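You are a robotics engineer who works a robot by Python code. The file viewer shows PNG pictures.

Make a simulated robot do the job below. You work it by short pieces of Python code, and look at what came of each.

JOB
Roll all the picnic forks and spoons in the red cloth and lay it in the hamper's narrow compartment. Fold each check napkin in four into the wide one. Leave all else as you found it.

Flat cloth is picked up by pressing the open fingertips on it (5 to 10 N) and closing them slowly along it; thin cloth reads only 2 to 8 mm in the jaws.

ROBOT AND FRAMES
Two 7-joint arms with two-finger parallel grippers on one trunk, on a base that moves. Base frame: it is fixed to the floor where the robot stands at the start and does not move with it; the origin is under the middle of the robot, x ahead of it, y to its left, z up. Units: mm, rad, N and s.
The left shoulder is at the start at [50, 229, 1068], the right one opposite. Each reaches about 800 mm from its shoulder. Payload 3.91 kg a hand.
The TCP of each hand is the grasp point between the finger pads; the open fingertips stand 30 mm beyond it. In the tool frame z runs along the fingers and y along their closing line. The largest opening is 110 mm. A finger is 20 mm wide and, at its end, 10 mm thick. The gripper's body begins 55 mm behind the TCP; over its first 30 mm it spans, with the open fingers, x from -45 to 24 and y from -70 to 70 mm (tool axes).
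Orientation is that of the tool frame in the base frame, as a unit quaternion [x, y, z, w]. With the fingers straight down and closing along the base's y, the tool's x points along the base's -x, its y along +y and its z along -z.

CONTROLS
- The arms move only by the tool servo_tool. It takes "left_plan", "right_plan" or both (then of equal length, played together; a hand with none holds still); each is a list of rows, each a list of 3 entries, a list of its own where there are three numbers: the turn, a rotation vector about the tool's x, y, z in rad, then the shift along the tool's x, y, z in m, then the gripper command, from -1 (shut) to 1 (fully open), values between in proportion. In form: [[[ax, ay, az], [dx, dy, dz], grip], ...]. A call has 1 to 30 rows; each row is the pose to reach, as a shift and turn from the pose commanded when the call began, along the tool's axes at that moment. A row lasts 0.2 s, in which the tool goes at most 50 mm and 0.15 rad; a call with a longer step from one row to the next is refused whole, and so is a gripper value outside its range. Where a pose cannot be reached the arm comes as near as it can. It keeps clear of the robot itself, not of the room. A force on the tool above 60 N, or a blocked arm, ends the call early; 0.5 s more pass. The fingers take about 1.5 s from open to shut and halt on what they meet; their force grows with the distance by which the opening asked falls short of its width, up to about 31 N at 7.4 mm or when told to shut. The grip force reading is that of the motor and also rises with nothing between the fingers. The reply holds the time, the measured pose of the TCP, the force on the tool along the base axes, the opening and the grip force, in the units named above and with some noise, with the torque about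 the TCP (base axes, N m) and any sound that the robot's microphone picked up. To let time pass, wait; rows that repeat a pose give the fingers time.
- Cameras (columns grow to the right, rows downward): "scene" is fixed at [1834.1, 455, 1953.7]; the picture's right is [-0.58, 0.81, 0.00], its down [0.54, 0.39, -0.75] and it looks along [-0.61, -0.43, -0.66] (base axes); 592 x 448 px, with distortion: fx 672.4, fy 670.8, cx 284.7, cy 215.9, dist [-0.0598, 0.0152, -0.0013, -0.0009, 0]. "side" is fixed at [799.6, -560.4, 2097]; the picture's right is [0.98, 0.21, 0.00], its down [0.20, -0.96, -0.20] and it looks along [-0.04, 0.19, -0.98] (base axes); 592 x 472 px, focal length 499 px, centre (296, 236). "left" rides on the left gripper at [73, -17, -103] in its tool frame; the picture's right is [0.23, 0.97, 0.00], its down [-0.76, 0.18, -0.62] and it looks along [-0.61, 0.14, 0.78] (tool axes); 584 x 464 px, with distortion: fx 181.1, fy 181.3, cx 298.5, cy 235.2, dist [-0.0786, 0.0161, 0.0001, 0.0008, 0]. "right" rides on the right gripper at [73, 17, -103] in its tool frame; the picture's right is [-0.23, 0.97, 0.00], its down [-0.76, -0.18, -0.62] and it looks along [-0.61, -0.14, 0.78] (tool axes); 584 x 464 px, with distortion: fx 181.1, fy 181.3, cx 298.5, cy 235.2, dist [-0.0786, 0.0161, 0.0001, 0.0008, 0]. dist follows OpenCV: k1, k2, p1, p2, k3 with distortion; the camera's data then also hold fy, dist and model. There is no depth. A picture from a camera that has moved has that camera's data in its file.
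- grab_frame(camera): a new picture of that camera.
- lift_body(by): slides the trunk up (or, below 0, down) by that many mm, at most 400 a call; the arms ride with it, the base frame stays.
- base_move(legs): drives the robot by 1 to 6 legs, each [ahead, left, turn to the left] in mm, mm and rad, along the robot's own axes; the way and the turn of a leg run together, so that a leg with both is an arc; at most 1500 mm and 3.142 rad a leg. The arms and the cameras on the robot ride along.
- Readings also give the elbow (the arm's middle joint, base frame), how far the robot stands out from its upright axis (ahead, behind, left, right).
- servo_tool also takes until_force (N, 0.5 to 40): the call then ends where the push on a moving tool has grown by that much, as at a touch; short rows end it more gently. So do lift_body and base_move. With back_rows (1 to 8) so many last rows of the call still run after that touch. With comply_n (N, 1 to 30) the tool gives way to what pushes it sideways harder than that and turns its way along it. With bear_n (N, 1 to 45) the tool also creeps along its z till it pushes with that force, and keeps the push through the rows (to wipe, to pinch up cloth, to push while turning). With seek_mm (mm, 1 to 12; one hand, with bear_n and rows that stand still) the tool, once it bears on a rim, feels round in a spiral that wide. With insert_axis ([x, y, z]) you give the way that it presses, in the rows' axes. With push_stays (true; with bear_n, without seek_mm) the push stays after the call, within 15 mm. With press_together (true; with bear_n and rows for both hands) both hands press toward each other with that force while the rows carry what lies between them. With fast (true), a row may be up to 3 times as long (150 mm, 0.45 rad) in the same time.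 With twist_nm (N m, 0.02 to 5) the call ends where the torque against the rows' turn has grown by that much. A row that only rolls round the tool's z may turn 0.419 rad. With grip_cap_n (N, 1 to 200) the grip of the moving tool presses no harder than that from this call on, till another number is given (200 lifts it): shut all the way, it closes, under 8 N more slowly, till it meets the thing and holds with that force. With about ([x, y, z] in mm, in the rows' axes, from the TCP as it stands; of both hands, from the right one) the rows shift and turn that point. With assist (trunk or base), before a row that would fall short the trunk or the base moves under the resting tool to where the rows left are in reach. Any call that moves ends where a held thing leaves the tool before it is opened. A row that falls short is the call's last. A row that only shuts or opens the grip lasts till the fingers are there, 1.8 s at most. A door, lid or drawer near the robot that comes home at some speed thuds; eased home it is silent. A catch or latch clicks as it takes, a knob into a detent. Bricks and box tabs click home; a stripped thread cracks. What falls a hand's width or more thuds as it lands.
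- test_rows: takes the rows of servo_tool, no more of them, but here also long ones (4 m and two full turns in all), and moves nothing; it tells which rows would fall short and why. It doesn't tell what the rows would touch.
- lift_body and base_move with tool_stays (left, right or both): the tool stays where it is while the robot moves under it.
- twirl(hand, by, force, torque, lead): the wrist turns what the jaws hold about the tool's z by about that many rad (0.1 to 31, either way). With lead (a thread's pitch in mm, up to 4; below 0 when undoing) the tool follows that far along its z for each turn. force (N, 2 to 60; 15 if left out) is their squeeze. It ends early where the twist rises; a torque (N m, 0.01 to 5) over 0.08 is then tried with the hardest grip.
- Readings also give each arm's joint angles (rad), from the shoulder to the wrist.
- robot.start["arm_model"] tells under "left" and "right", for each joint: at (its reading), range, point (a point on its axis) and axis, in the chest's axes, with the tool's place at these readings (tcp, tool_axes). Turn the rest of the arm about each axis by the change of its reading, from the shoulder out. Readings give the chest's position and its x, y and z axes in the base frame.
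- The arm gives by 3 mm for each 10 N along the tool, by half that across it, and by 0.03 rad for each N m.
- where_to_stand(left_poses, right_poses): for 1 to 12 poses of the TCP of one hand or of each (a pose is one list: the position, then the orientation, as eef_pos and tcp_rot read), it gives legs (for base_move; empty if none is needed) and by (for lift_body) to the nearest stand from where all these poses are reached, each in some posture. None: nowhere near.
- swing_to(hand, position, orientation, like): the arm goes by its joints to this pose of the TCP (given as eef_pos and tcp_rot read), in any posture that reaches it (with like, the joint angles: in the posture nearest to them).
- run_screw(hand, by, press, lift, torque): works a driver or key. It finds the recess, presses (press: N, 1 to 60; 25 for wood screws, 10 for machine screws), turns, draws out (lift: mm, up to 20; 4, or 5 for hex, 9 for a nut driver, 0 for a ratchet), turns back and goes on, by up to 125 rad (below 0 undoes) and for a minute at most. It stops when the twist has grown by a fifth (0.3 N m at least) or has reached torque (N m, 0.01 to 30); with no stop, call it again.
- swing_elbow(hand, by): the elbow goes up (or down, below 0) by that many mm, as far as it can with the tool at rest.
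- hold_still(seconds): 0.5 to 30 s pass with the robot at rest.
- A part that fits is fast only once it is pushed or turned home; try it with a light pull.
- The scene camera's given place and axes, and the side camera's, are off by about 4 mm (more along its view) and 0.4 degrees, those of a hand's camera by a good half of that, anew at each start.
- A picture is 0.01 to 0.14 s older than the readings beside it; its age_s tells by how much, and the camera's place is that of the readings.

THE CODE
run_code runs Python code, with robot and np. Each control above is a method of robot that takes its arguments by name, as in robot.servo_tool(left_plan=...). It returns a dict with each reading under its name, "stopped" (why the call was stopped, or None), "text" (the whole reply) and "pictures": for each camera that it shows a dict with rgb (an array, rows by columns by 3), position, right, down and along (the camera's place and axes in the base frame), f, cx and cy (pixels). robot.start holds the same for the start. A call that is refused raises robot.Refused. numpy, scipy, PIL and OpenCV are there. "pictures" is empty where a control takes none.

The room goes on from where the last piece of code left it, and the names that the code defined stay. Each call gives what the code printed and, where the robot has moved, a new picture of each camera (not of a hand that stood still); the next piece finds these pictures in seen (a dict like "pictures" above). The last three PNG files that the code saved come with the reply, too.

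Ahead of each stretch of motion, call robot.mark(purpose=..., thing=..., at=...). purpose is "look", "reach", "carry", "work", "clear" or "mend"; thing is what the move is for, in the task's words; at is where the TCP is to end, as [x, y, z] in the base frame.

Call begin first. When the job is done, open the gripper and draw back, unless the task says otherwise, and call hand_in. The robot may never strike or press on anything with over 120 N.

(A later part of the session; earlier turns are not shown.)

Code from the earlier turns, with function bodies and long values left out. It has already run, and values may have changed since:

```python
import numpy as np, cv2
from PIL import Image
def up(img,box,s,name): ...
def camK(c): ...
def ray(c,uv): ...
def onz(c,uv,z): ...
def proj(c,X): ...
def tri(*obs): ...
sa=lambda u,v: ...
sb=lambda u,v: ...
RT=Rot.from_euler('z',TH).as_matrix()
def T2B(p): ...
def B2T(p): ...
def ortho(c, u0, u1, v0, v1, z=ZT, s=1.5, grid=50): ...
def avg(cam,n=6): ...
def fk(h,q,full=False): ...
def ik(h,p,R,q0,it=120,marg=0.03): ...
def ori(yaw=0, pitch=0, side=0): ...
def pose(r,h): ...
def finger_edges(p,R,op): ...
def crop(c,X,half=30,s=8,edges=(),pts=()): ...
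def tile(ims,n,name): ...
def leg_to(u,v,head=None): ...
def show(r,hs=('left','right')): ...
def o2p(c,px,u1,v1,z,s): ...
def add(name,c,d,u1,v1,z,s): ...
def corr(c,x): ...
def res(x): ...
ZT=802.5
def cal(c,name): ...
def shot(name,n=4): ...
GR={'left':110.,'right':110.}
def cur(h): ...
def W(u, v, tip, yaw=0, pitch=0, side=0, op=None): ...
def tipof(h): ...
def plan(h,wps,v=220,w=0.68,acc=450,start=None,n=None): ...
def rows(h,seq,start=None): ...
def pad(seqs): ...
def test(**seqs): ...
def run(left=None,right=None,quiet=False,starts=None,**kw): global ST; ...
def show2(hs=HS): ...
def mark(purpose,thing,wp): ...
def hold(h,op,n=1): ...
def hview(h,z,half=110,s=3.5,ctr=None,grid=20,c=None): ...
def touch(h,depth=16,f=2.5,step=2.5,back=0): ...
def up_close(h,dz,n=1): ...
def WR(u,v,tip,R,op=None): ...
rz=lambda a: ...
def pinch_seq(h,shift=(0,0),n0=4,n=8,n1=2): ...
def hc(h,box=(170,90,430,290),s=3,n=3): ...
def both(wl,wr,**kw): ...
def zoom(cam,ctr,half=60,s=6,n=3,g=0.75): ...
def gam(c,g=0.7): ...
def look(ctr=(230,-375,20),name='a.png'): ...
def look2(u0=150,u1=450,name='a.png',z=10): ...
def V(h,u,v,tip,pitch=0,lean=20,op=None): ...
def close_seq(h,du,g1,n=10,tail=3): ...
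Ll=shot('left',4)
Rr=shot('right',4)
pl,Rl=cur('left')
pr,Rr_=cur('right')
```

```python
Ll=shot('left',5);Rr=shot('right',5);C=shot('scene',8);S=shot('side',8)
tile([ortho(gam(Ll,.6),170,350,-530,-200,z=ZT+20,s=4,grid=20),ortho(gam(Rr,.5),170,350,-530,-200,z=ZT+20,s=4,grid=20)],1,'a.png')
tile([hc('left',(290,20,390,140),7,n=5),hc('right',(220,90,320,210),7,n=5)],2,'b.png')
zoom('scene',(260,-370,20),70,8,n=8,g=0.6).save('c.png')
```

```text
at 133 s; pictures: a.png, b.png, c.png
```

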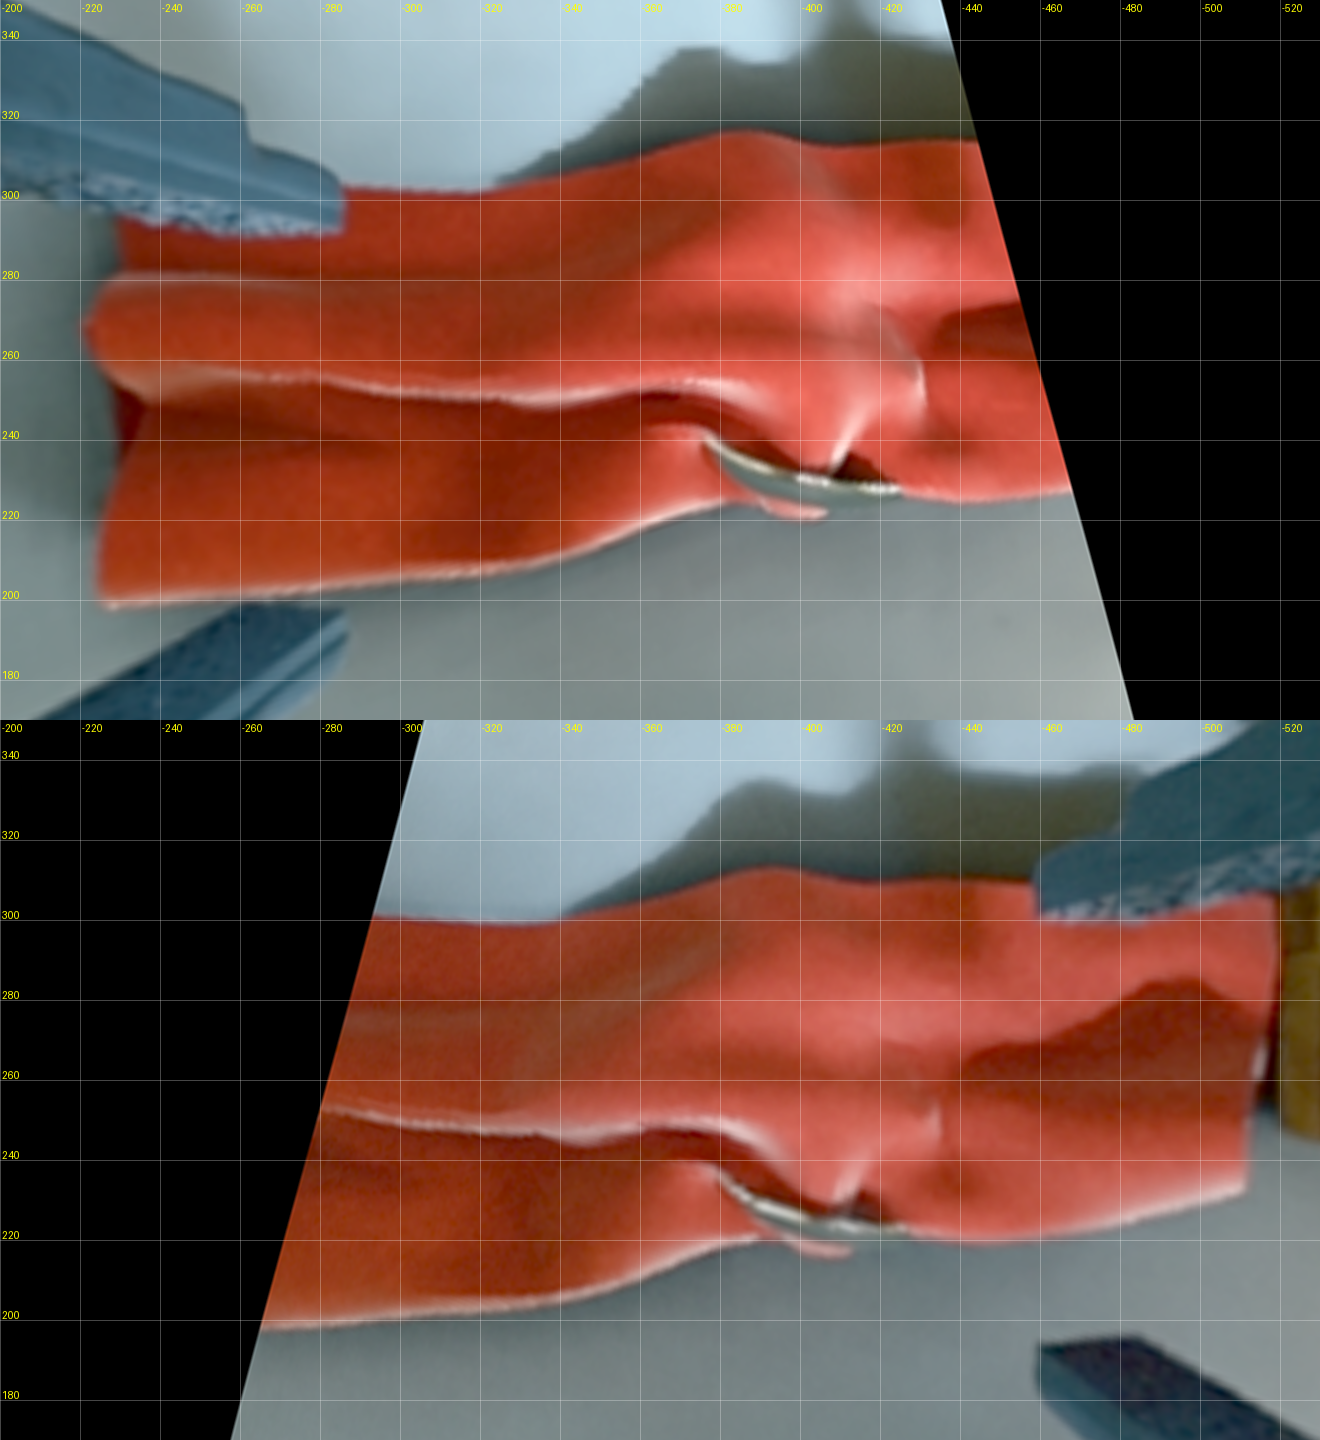

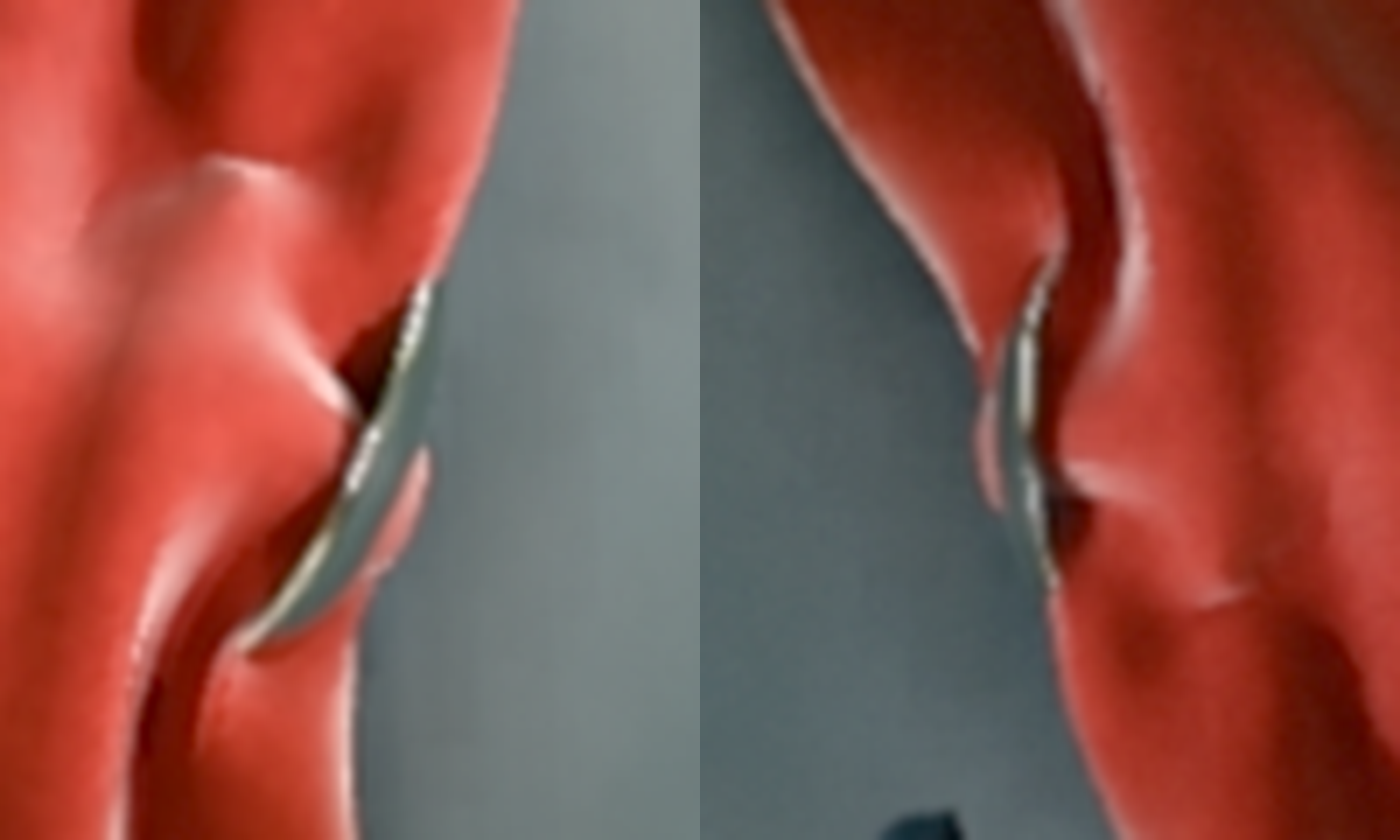

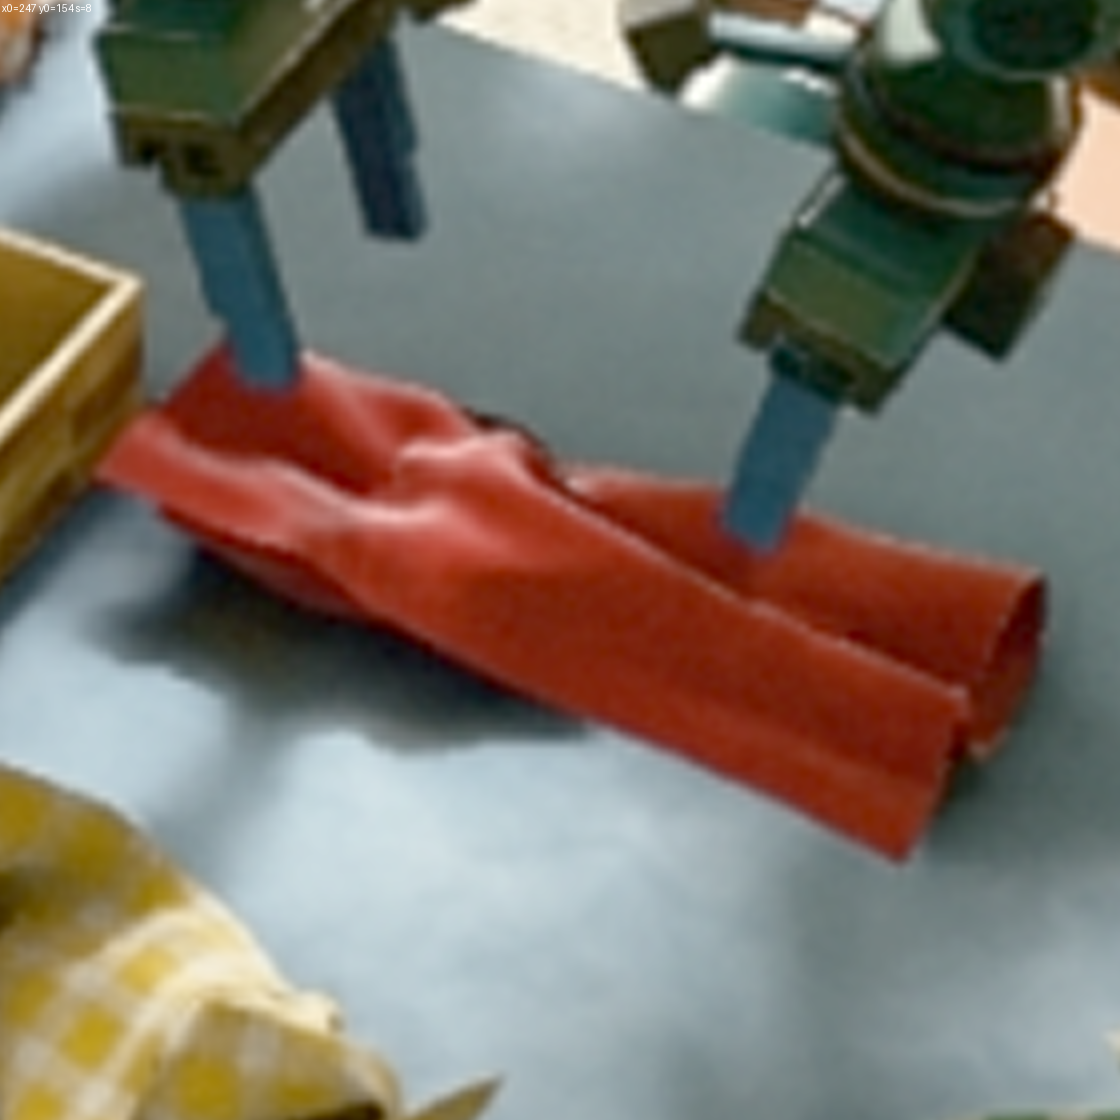

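```python
def cp(x0,y0,s): return lambda a,b:(x0-.5+(a+.5)/s,y0-.5+(b+.5)/s)
f=cp(247,154,8)
def onv(c,uv,v):
    p,d=ray(c,uv);p=B2T(p);d=d@RT;return p+d*(v-p[1])/d[1]-[0,0,ZT]
def T3(*obs):
    X,e=tri(*obs);return (B2T(X)-[0,0,ZT]).round(1),e
lo=lambda a,b:o2p(Ll,(a,b),350,-200,ZT+20,4);ro=lambda a,b:o2p(Rr,(a,b-720),350,-200,ZT+20,4)
print('apex L',T3((C,f(965,692)),(Ll,lo(84,325))))
print('tube near L',T3((C,f(1040,572)),(Ll,lo(98,605))))
print('crease L',T3((C,f(932,785)),(Ll,lo(110,275))))
print('corner L',B2T(onz(C,f(905,861),ZT+2)))
print('tube bottom L',B2T(onz(C,f(975,760),ZT+2)))
print('corner R',T3((C,f(97,472)),(Rr,ro(1272,900))))
print('tube near R',T3((C,f(235,340)),(Rr,ro(1245,1190))))
for q in((165,515),(230,565),(330,610)):print('under R',B2T(onz(C,f(*q),ZT+8)))
print('bowl end',T3((Ll,lo(703,435)),(Rr,ro(712,1168))),T3((Ll,lo(900,490)),(Rr,ro(905,1228))))
tile([ortho(gam(S),150,370,-560,-180,z=ZT+15,s=3,grid=20),ortho(gam(C),150,370,-560,-180,z=ZT+3,s=3,grid=20)],1,'a.png')
```

```text
apex L (array([ 268.5, -230.3,   38. ]), [0.1, 0.1])
tube near L (array([ 204.2, -232.7,   34.8]), [0.7, 0.7])
crease L (array([ 283.6, -228.4,   14.6]), [3.8, 3.8])
corner L [ 308.33 -228.82  804.5 ]
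tube bottom L [ 258.62 -228.04  804.5 ]
corner R (array([ 303.2, -512.2,   31.6]), [0.3, 0.3])
tube near R (array([ 236.6, -500.6,   42. ]), [0.8, 0.8])
under R [ 287.84 -496.54  810.5 ]
under R [ 298.26 -466.77  810.5 ]
under R [ 301.14 -429.18  810.5 ]
bowl end (array([ 238.8, -377.2,   15.1]), [1.7, 1.7]) (array([ 224.8, -426.2,   18.7]), [2.2, 2.2])
at 133 s; pictures: a.png
```

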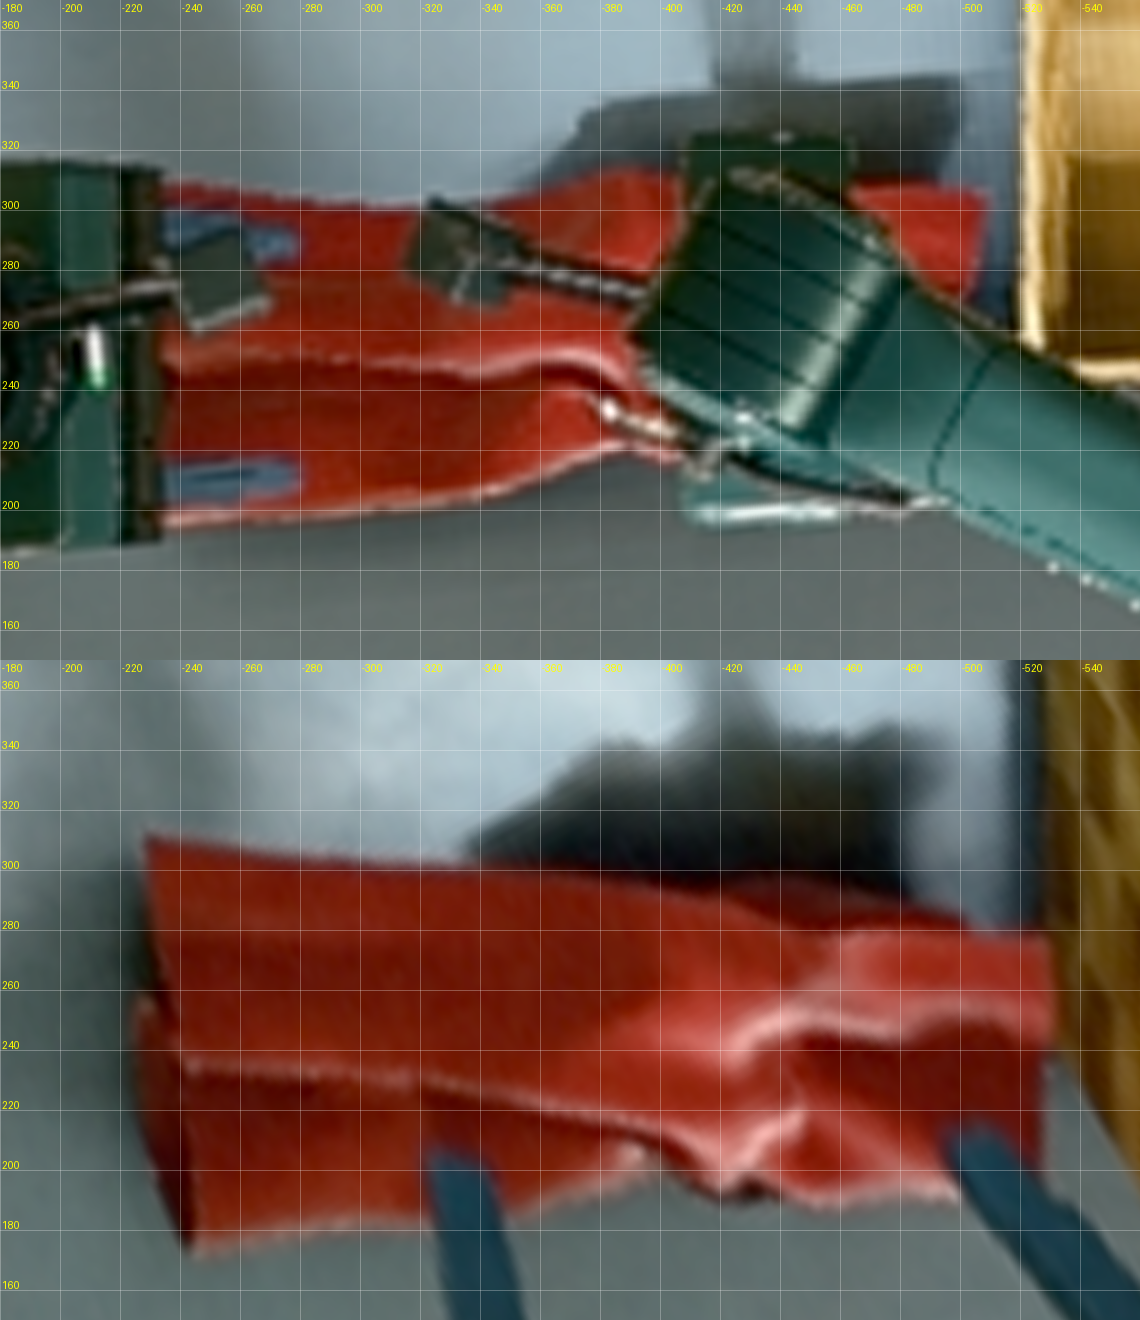

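```python
wl=W(268,-244,18,yaw=90,op=44);wr=W(288,-493,22,yaw=-90,op=52)
mark('mend','red cloth',wl)
run(**both([W(266,-250,55,yaw=90,op=44),wl],[W(286,-488,60,yaw=-90,op=52),wr],v=80))
def slow_close(h,n=6,tail=2,du=(0,0,0)):
    p,R=cur(h);g0=GR[h];du=np.array(du,float)
    return [(p+du*(i+1)/n,R,g0*(1-(i+1)/n)) for i in range(n)]+[(p+du,R,0.)]*tail
a=[hc('left',(170,60,430,260),2.6),hc('right',(170,60,430,260),2.6)]
run(left=slow_close('left'),right=slow_close('right',du=(-6,0,0)))
tile(a+[hc('left',(170,60,430,260),2.6),hc('right',(170,60,430,260),2.6)],2,'a.png')
```

```text
t 134.5 stopped: None ["left joints allow a turn about the tool's z of: [2.443, -3.491]", "right joints allow a turn about the tool's z of: [3.491, -2.443]"]
  left tip [ 268.4 -243.7   17.5] z [ 0.    0.01 -1.  ] y [-1.   -0.01 -0.  ] F [0.4 0.1 0. ] op 45.0 gf 0.0 q [ 1.59  0.58 -1.66  1.66 -1.57  1.49 -0.48]
  right tip [ 287.9 -493.2   22.1] z [-0.  0. -1.] y [ 1.    0.01 -0.  ] F [0.1 0.3 0.4] op 51.7 gf 0.1 q [ 1.66  0.51 -1.75  1.55 -1.49  1.44 -0.56]
t 139.6 stopped: None ["left joints allow a turn about the tool's z of: [2.443, -3.491]", "right joints allow a turn about the tool's z of: [3.491, -2.443]"]
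  left tip [ 267.6 -243.6   17.7] z [ 0.    0.01 -1.  ] y [-1.   -0.01 -0.  ] F [ 0.3 -0.7  0.1] op 4.2 gf 15.4 q [ 1.59  0.59 -1.66  1.67 -1.57  1.49 -0.48]
  right tip [ 281.8 -492.9   22.5] z [ 0. -0. -1.] y [1.   0.01 0.  ] F [0.1 0.4 0.4] op 3.9 gf 16.3 q [ 1.66  0.52 -1.75  1.58 -1.5   1.44 -0.53]
at 140 s; pictures: scene, right, left, side, a.png
```

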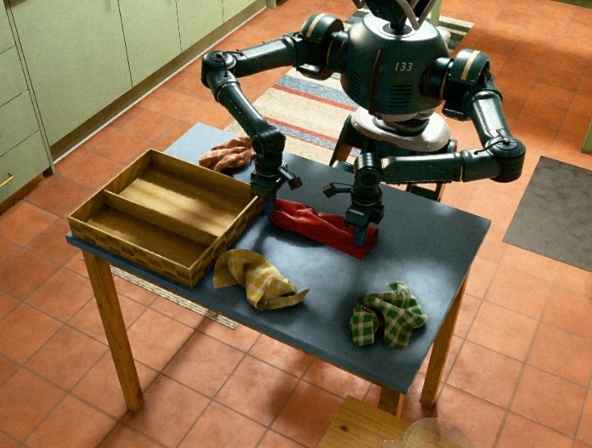

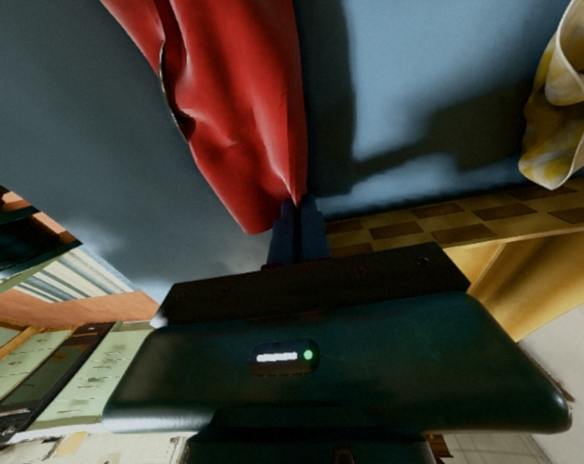

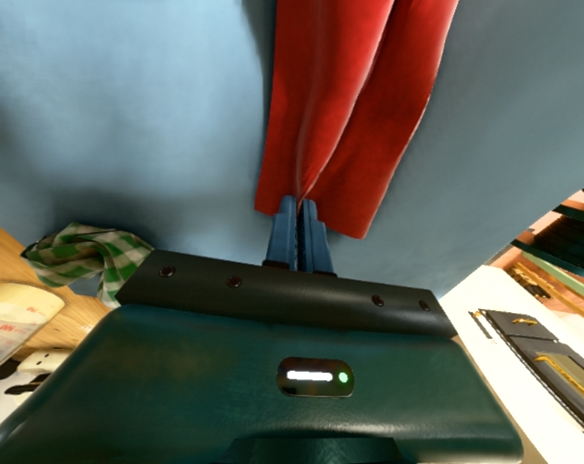

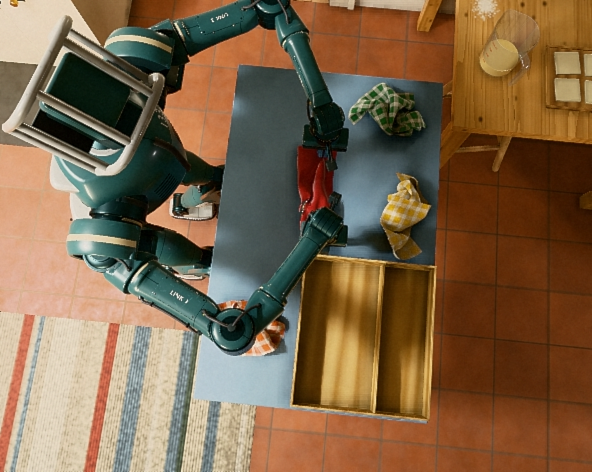

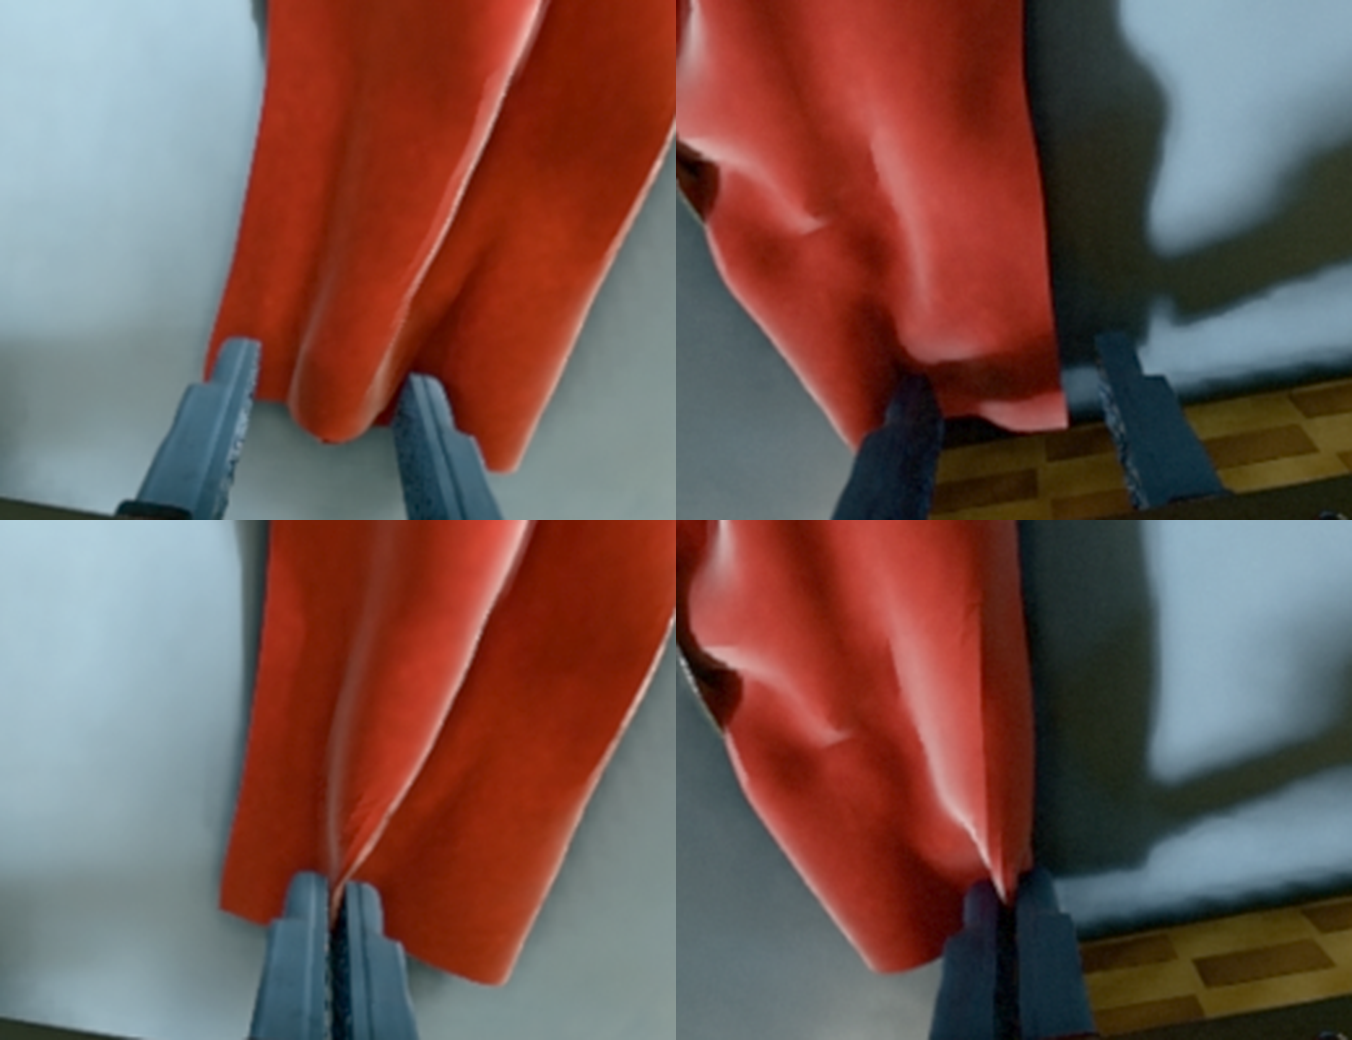

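```python
mark('mend','red cloth',W(205,-244,85,yaw=90))
run(**both([W(255,-244,55,yaw=90),W(205,-244,85,yaw=90)],[W(265,-493,58,yaw=-90),W(210,-493,88,yaw=-90)],v=60))
def look3(ctr=(240,-370,30)):
    tile([zoom('scene',ctr,85,4,g=0.6),zoom('side',ctr,85,4,g=0.6),hc('left',(130,0,440,260),2.2),hc('right',(150,0,460,260),2.2)],2,'a.png')
look3()
```

```text
t 141.9 stopped: None ["left joints allow a turn about the tool's z of: [2.618, -3.316]", "right joints allow a turn about the tool's z of: [3.665, -2.618]"]
  left tip [ 206.2 -244.2   85.3] z [-0. -0. -1.] y [-1.  0.  0.] F [ 0.3 -2.4 -1.2] op 3.9 gf 14.7 q [ 1.73  0.68 -1.6   1.92 -1.43  1.59 -0.33]
  right tip [ 209.7 -493.2   87.3] z [-0.  0. -1.] y [ 1. -0. -0.] F [ 0.1  1.9 -1.6] op 3.9 gf 16.7 q [ 1.8   0.63 -1.69  1.88 -1.38  1.53 -0.34]
at 142 s; pictures: scene, right, left, side, a.png
```

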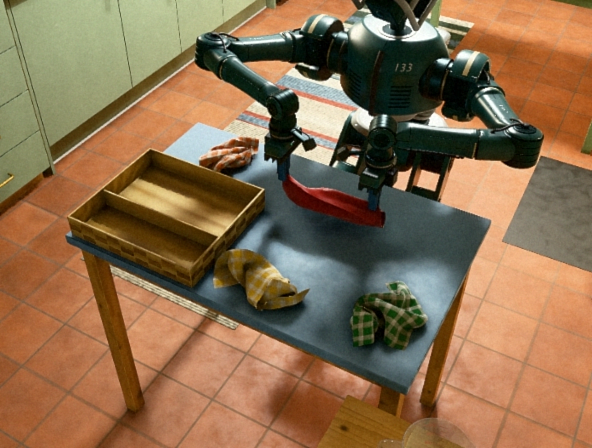

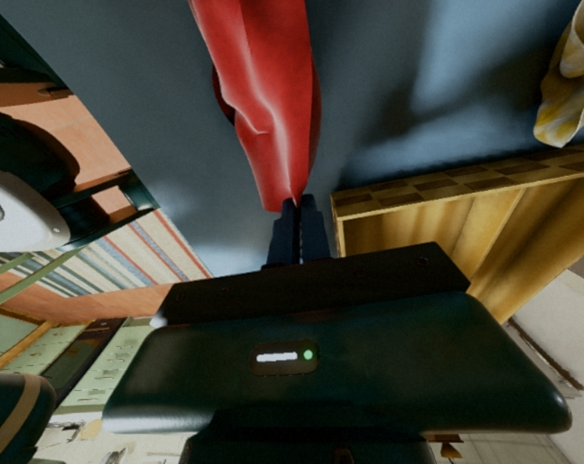

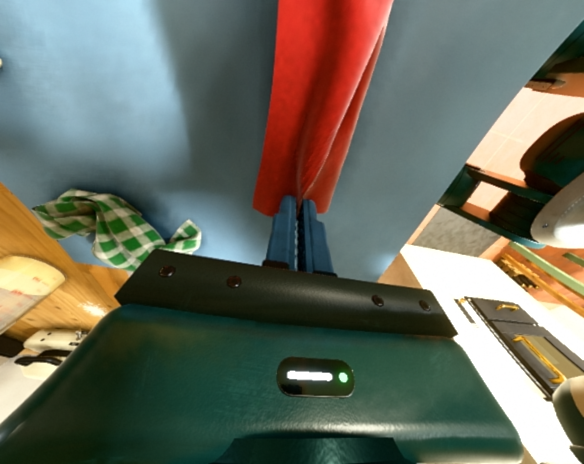

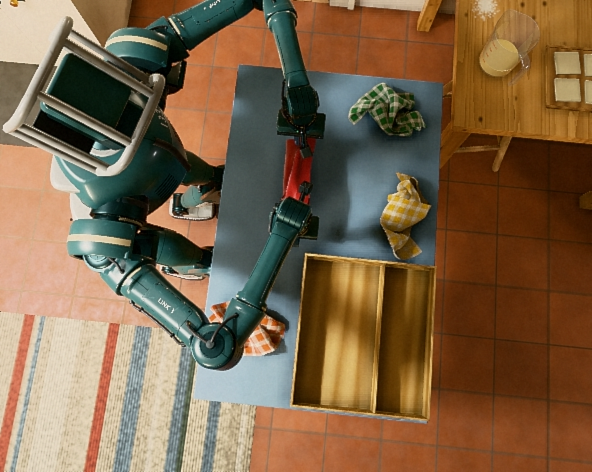

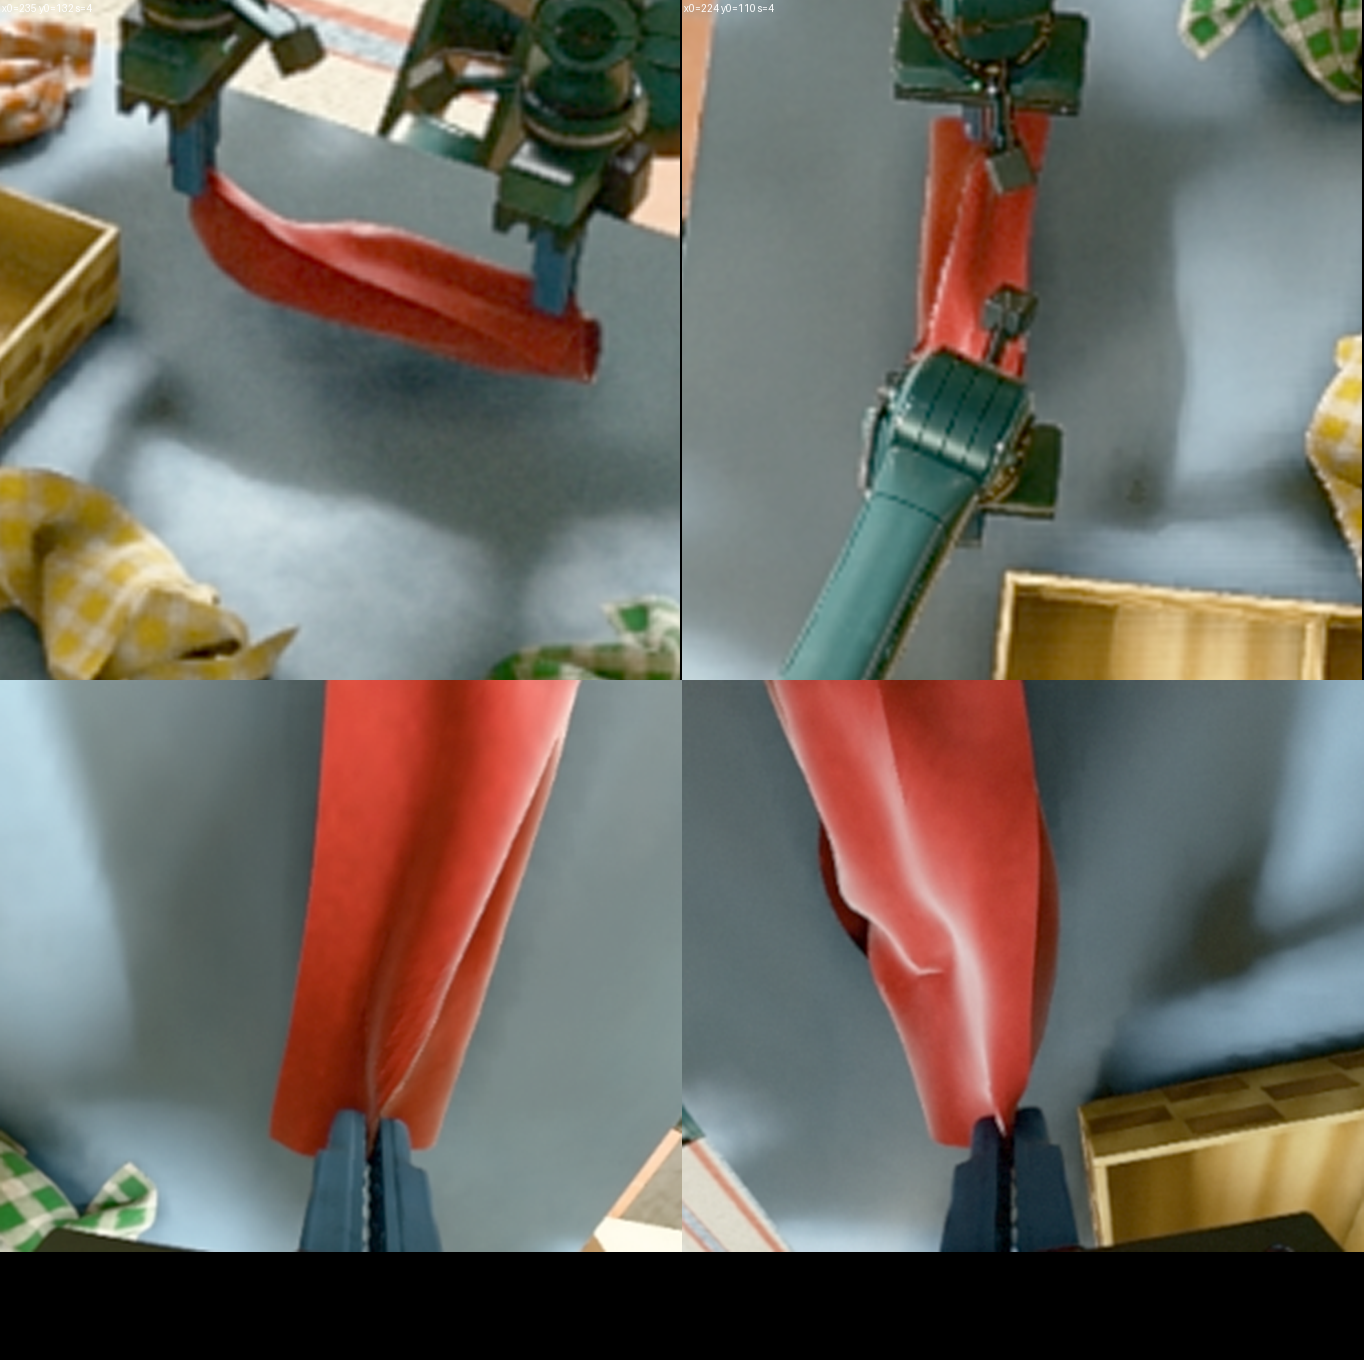

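```python
def hcb(h,box,s,g=0.5,n=8):
    c=avg(h,n);x0,y0,x1,y1=box;im=c['rgb'][y0:y1,x0:x1].astype(float)
    im=np.clip(255*(im/255)**g,0,255).astype(np.uint8)
    return Image.fromarray(im).resize((int((x1-x0)*s),int((y1-y0)*s)),Image.LANCZOS)
tile([hcb('right',(180,20,340,220),4.4),zoom('side',(200,-370,60),44,8,n=8,g=0.55)],2,'a.png')
zoom('scene',(205,-370,60),70,8,n=8,g=0.55).save('b.png')
```

```text
at 142 s; pictures: a.png, b.png
```

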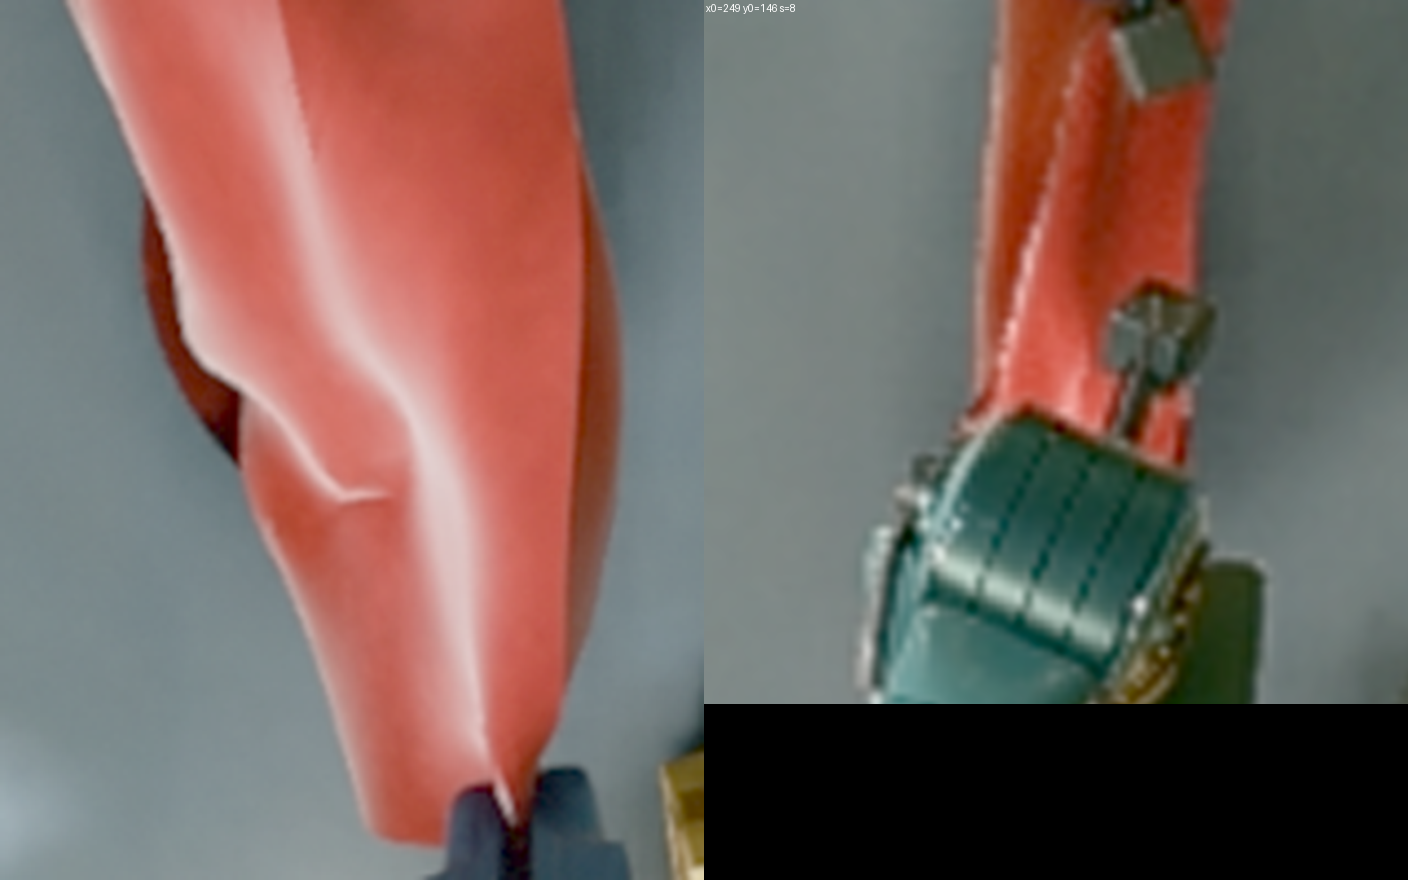

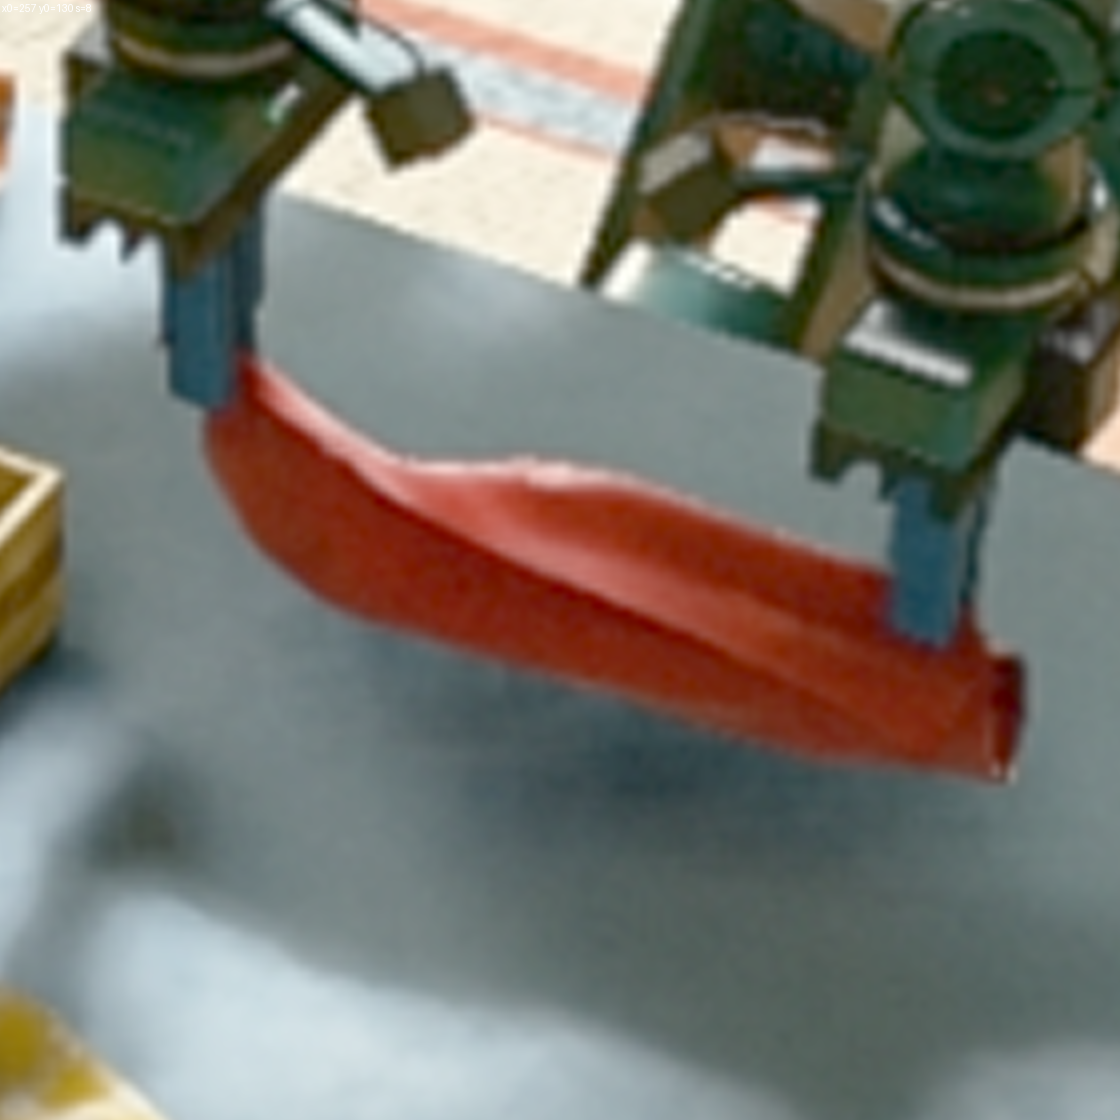

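```python
mark('mend','red cloth',W(215,-244,14,yaw=90,pitch=25))
path=[(260,84,0),(288,62,0),(262,40,10),(215,16,25)]
m=both([W(u,-245,z-2,yaw=90,pitch=p) for u,z,p in path],[W(u+3,-492,z,yaw=-90,pitch=p) for u,z,p in path],v=80)
test(**m);run(**m)
look3()
```

```text
13 rows: every row is in reach
t 145.5 stopped: None ["left joints allow a turn about the tool's z of: [3.316, -3.491]", "right joints allow a turn about the tool's z of: [3.491, -3.316]"]
  left tip [ 214.6 -244.5   13.7] z [ 0.42 -0.   -0.91] y [-0.91  0.   -0.42] F [ 0.9 -0.3  1.3] op 3.9 gf 13.6 q [ 1.58  0.74 -1.77  2.24 -2.12  1.4   0.  ]
  right tip [ 219.  -491.5   16.4] z [ 0.42  0.   -0.91] y [0.91 0.   0.42] F [0.9 0.9 0.3] op 3.9 gf 16.0 q [ 1.71  0.67 -1.89  2.2  -2.07  1.32  0.06]
at 145 s; pictures: scene, right, left, side, a.png
```

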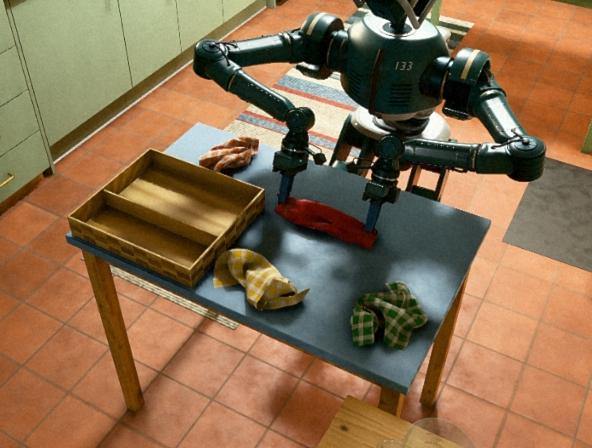

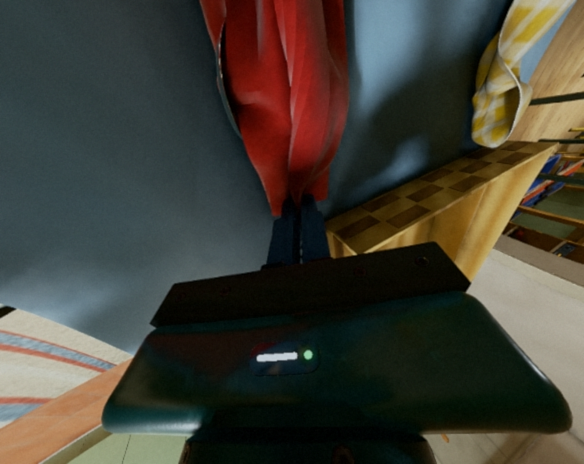

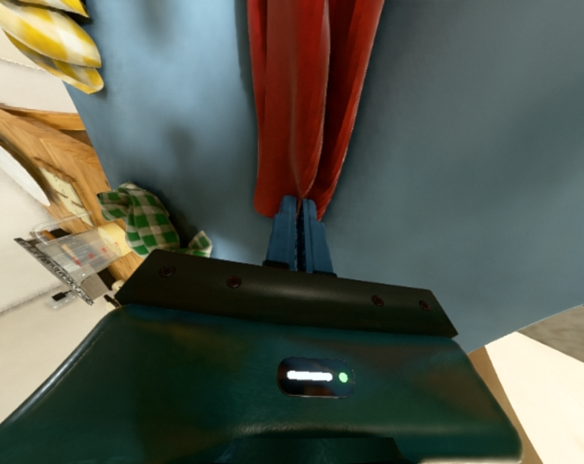

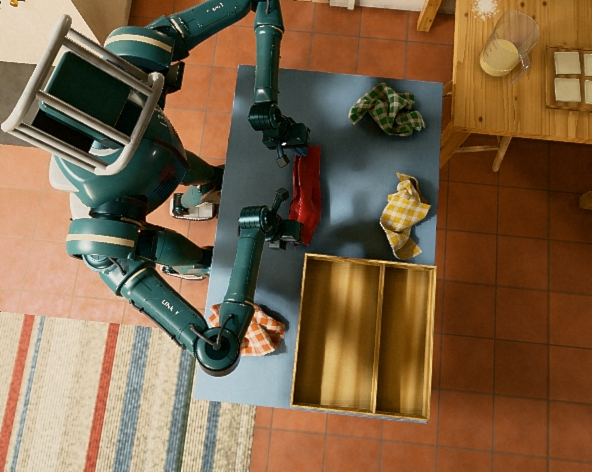

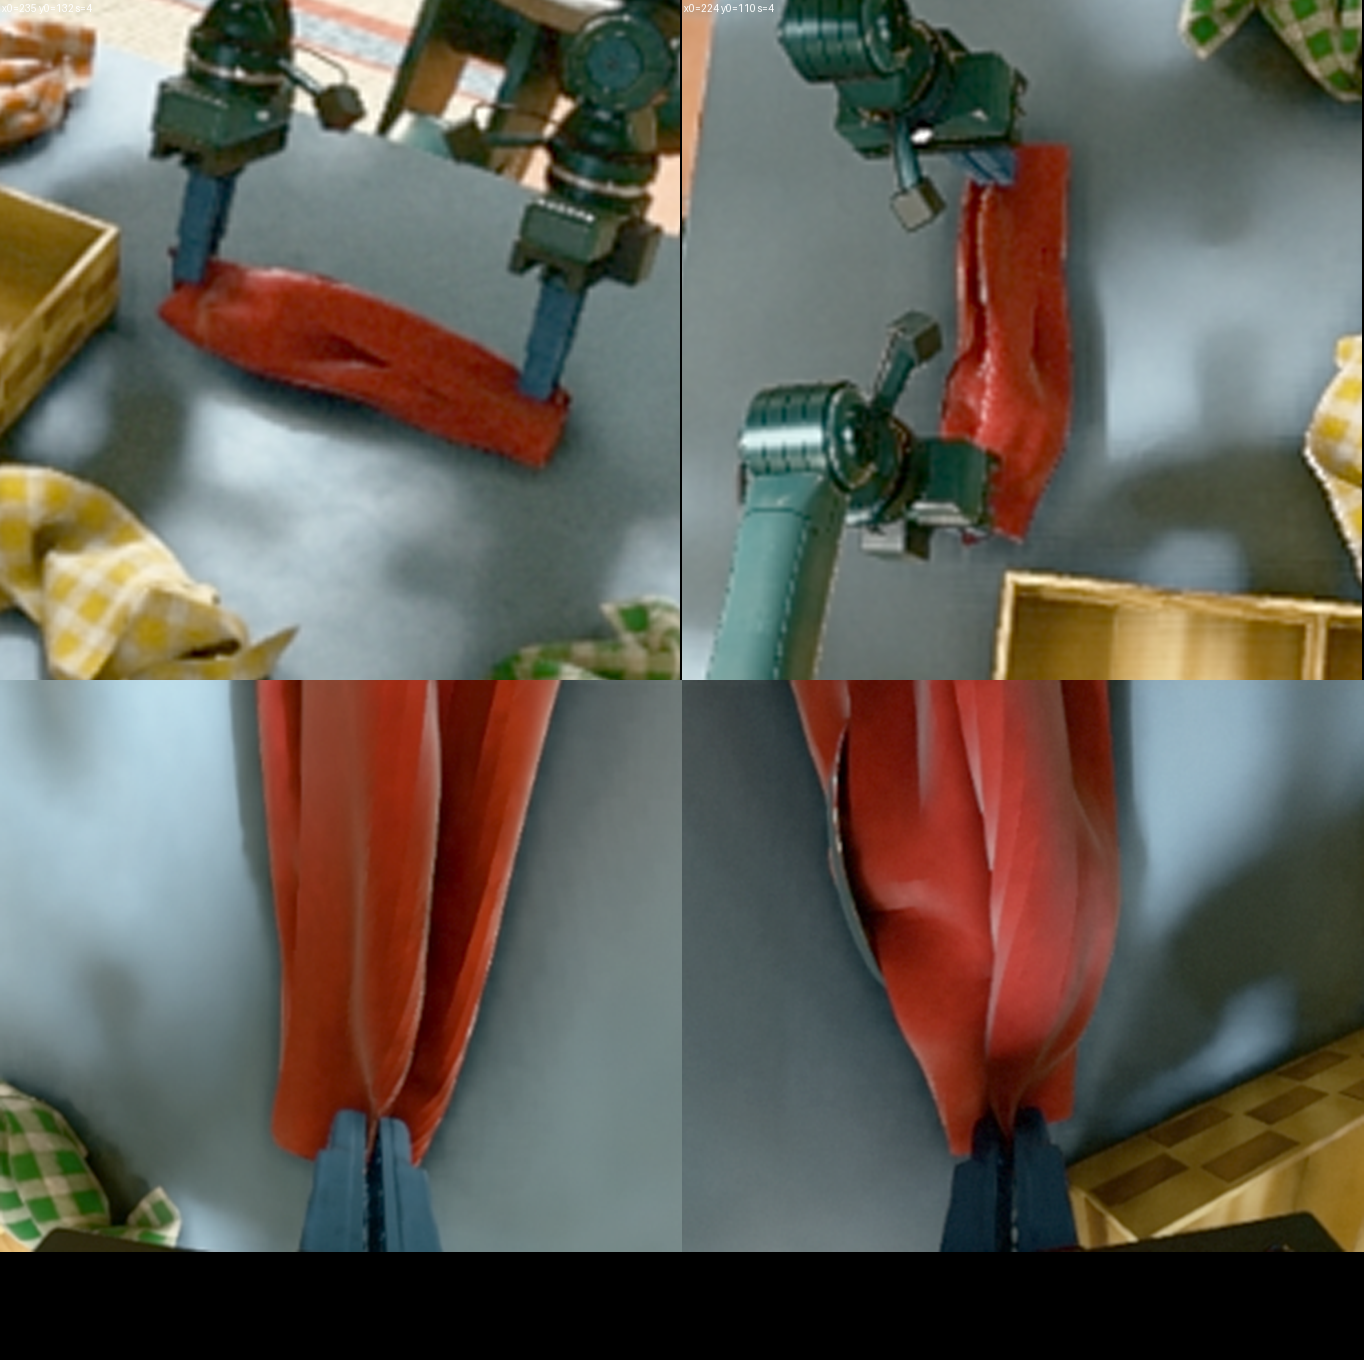

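```python
Rr=shot('right',8);S=shot('side',10);Ll=shot('left',6)
tile([hcb('right',(185,0,305,170),5,g=0.45),ortho(gam(S,.55),150,310,-520,-340,z=ZT+20,s=5,grid=20)],2,'a.png')
ortho(gam(S,.55),150,310,-540,-190,z=ZT+20,s=4,grid=20).save('b.png')
print(T3((Rr,(218,25)),(S,proj(S,T2B([190,-375,ZT+20]))[0])))
for uv in((218,22),(216,75),(240,137)): print([ (B2T(onz(Rr,uv,ZT+z))).round(0) for z in(15,30)])
```

```text
(array([ 192.3, -393.9,   73.4]), [3.6, 3.6])
[array([ 204., -379.,  818.]), array([ 201., -384.,  832.])]
[array([ 194., -398.,  818.]), array([ 192., -401.,  832.])]
[array([ 194., -430.,  818.]), array([ 193., -429.,  832.])]
at 145 s; pictures: a.png, b.png
```

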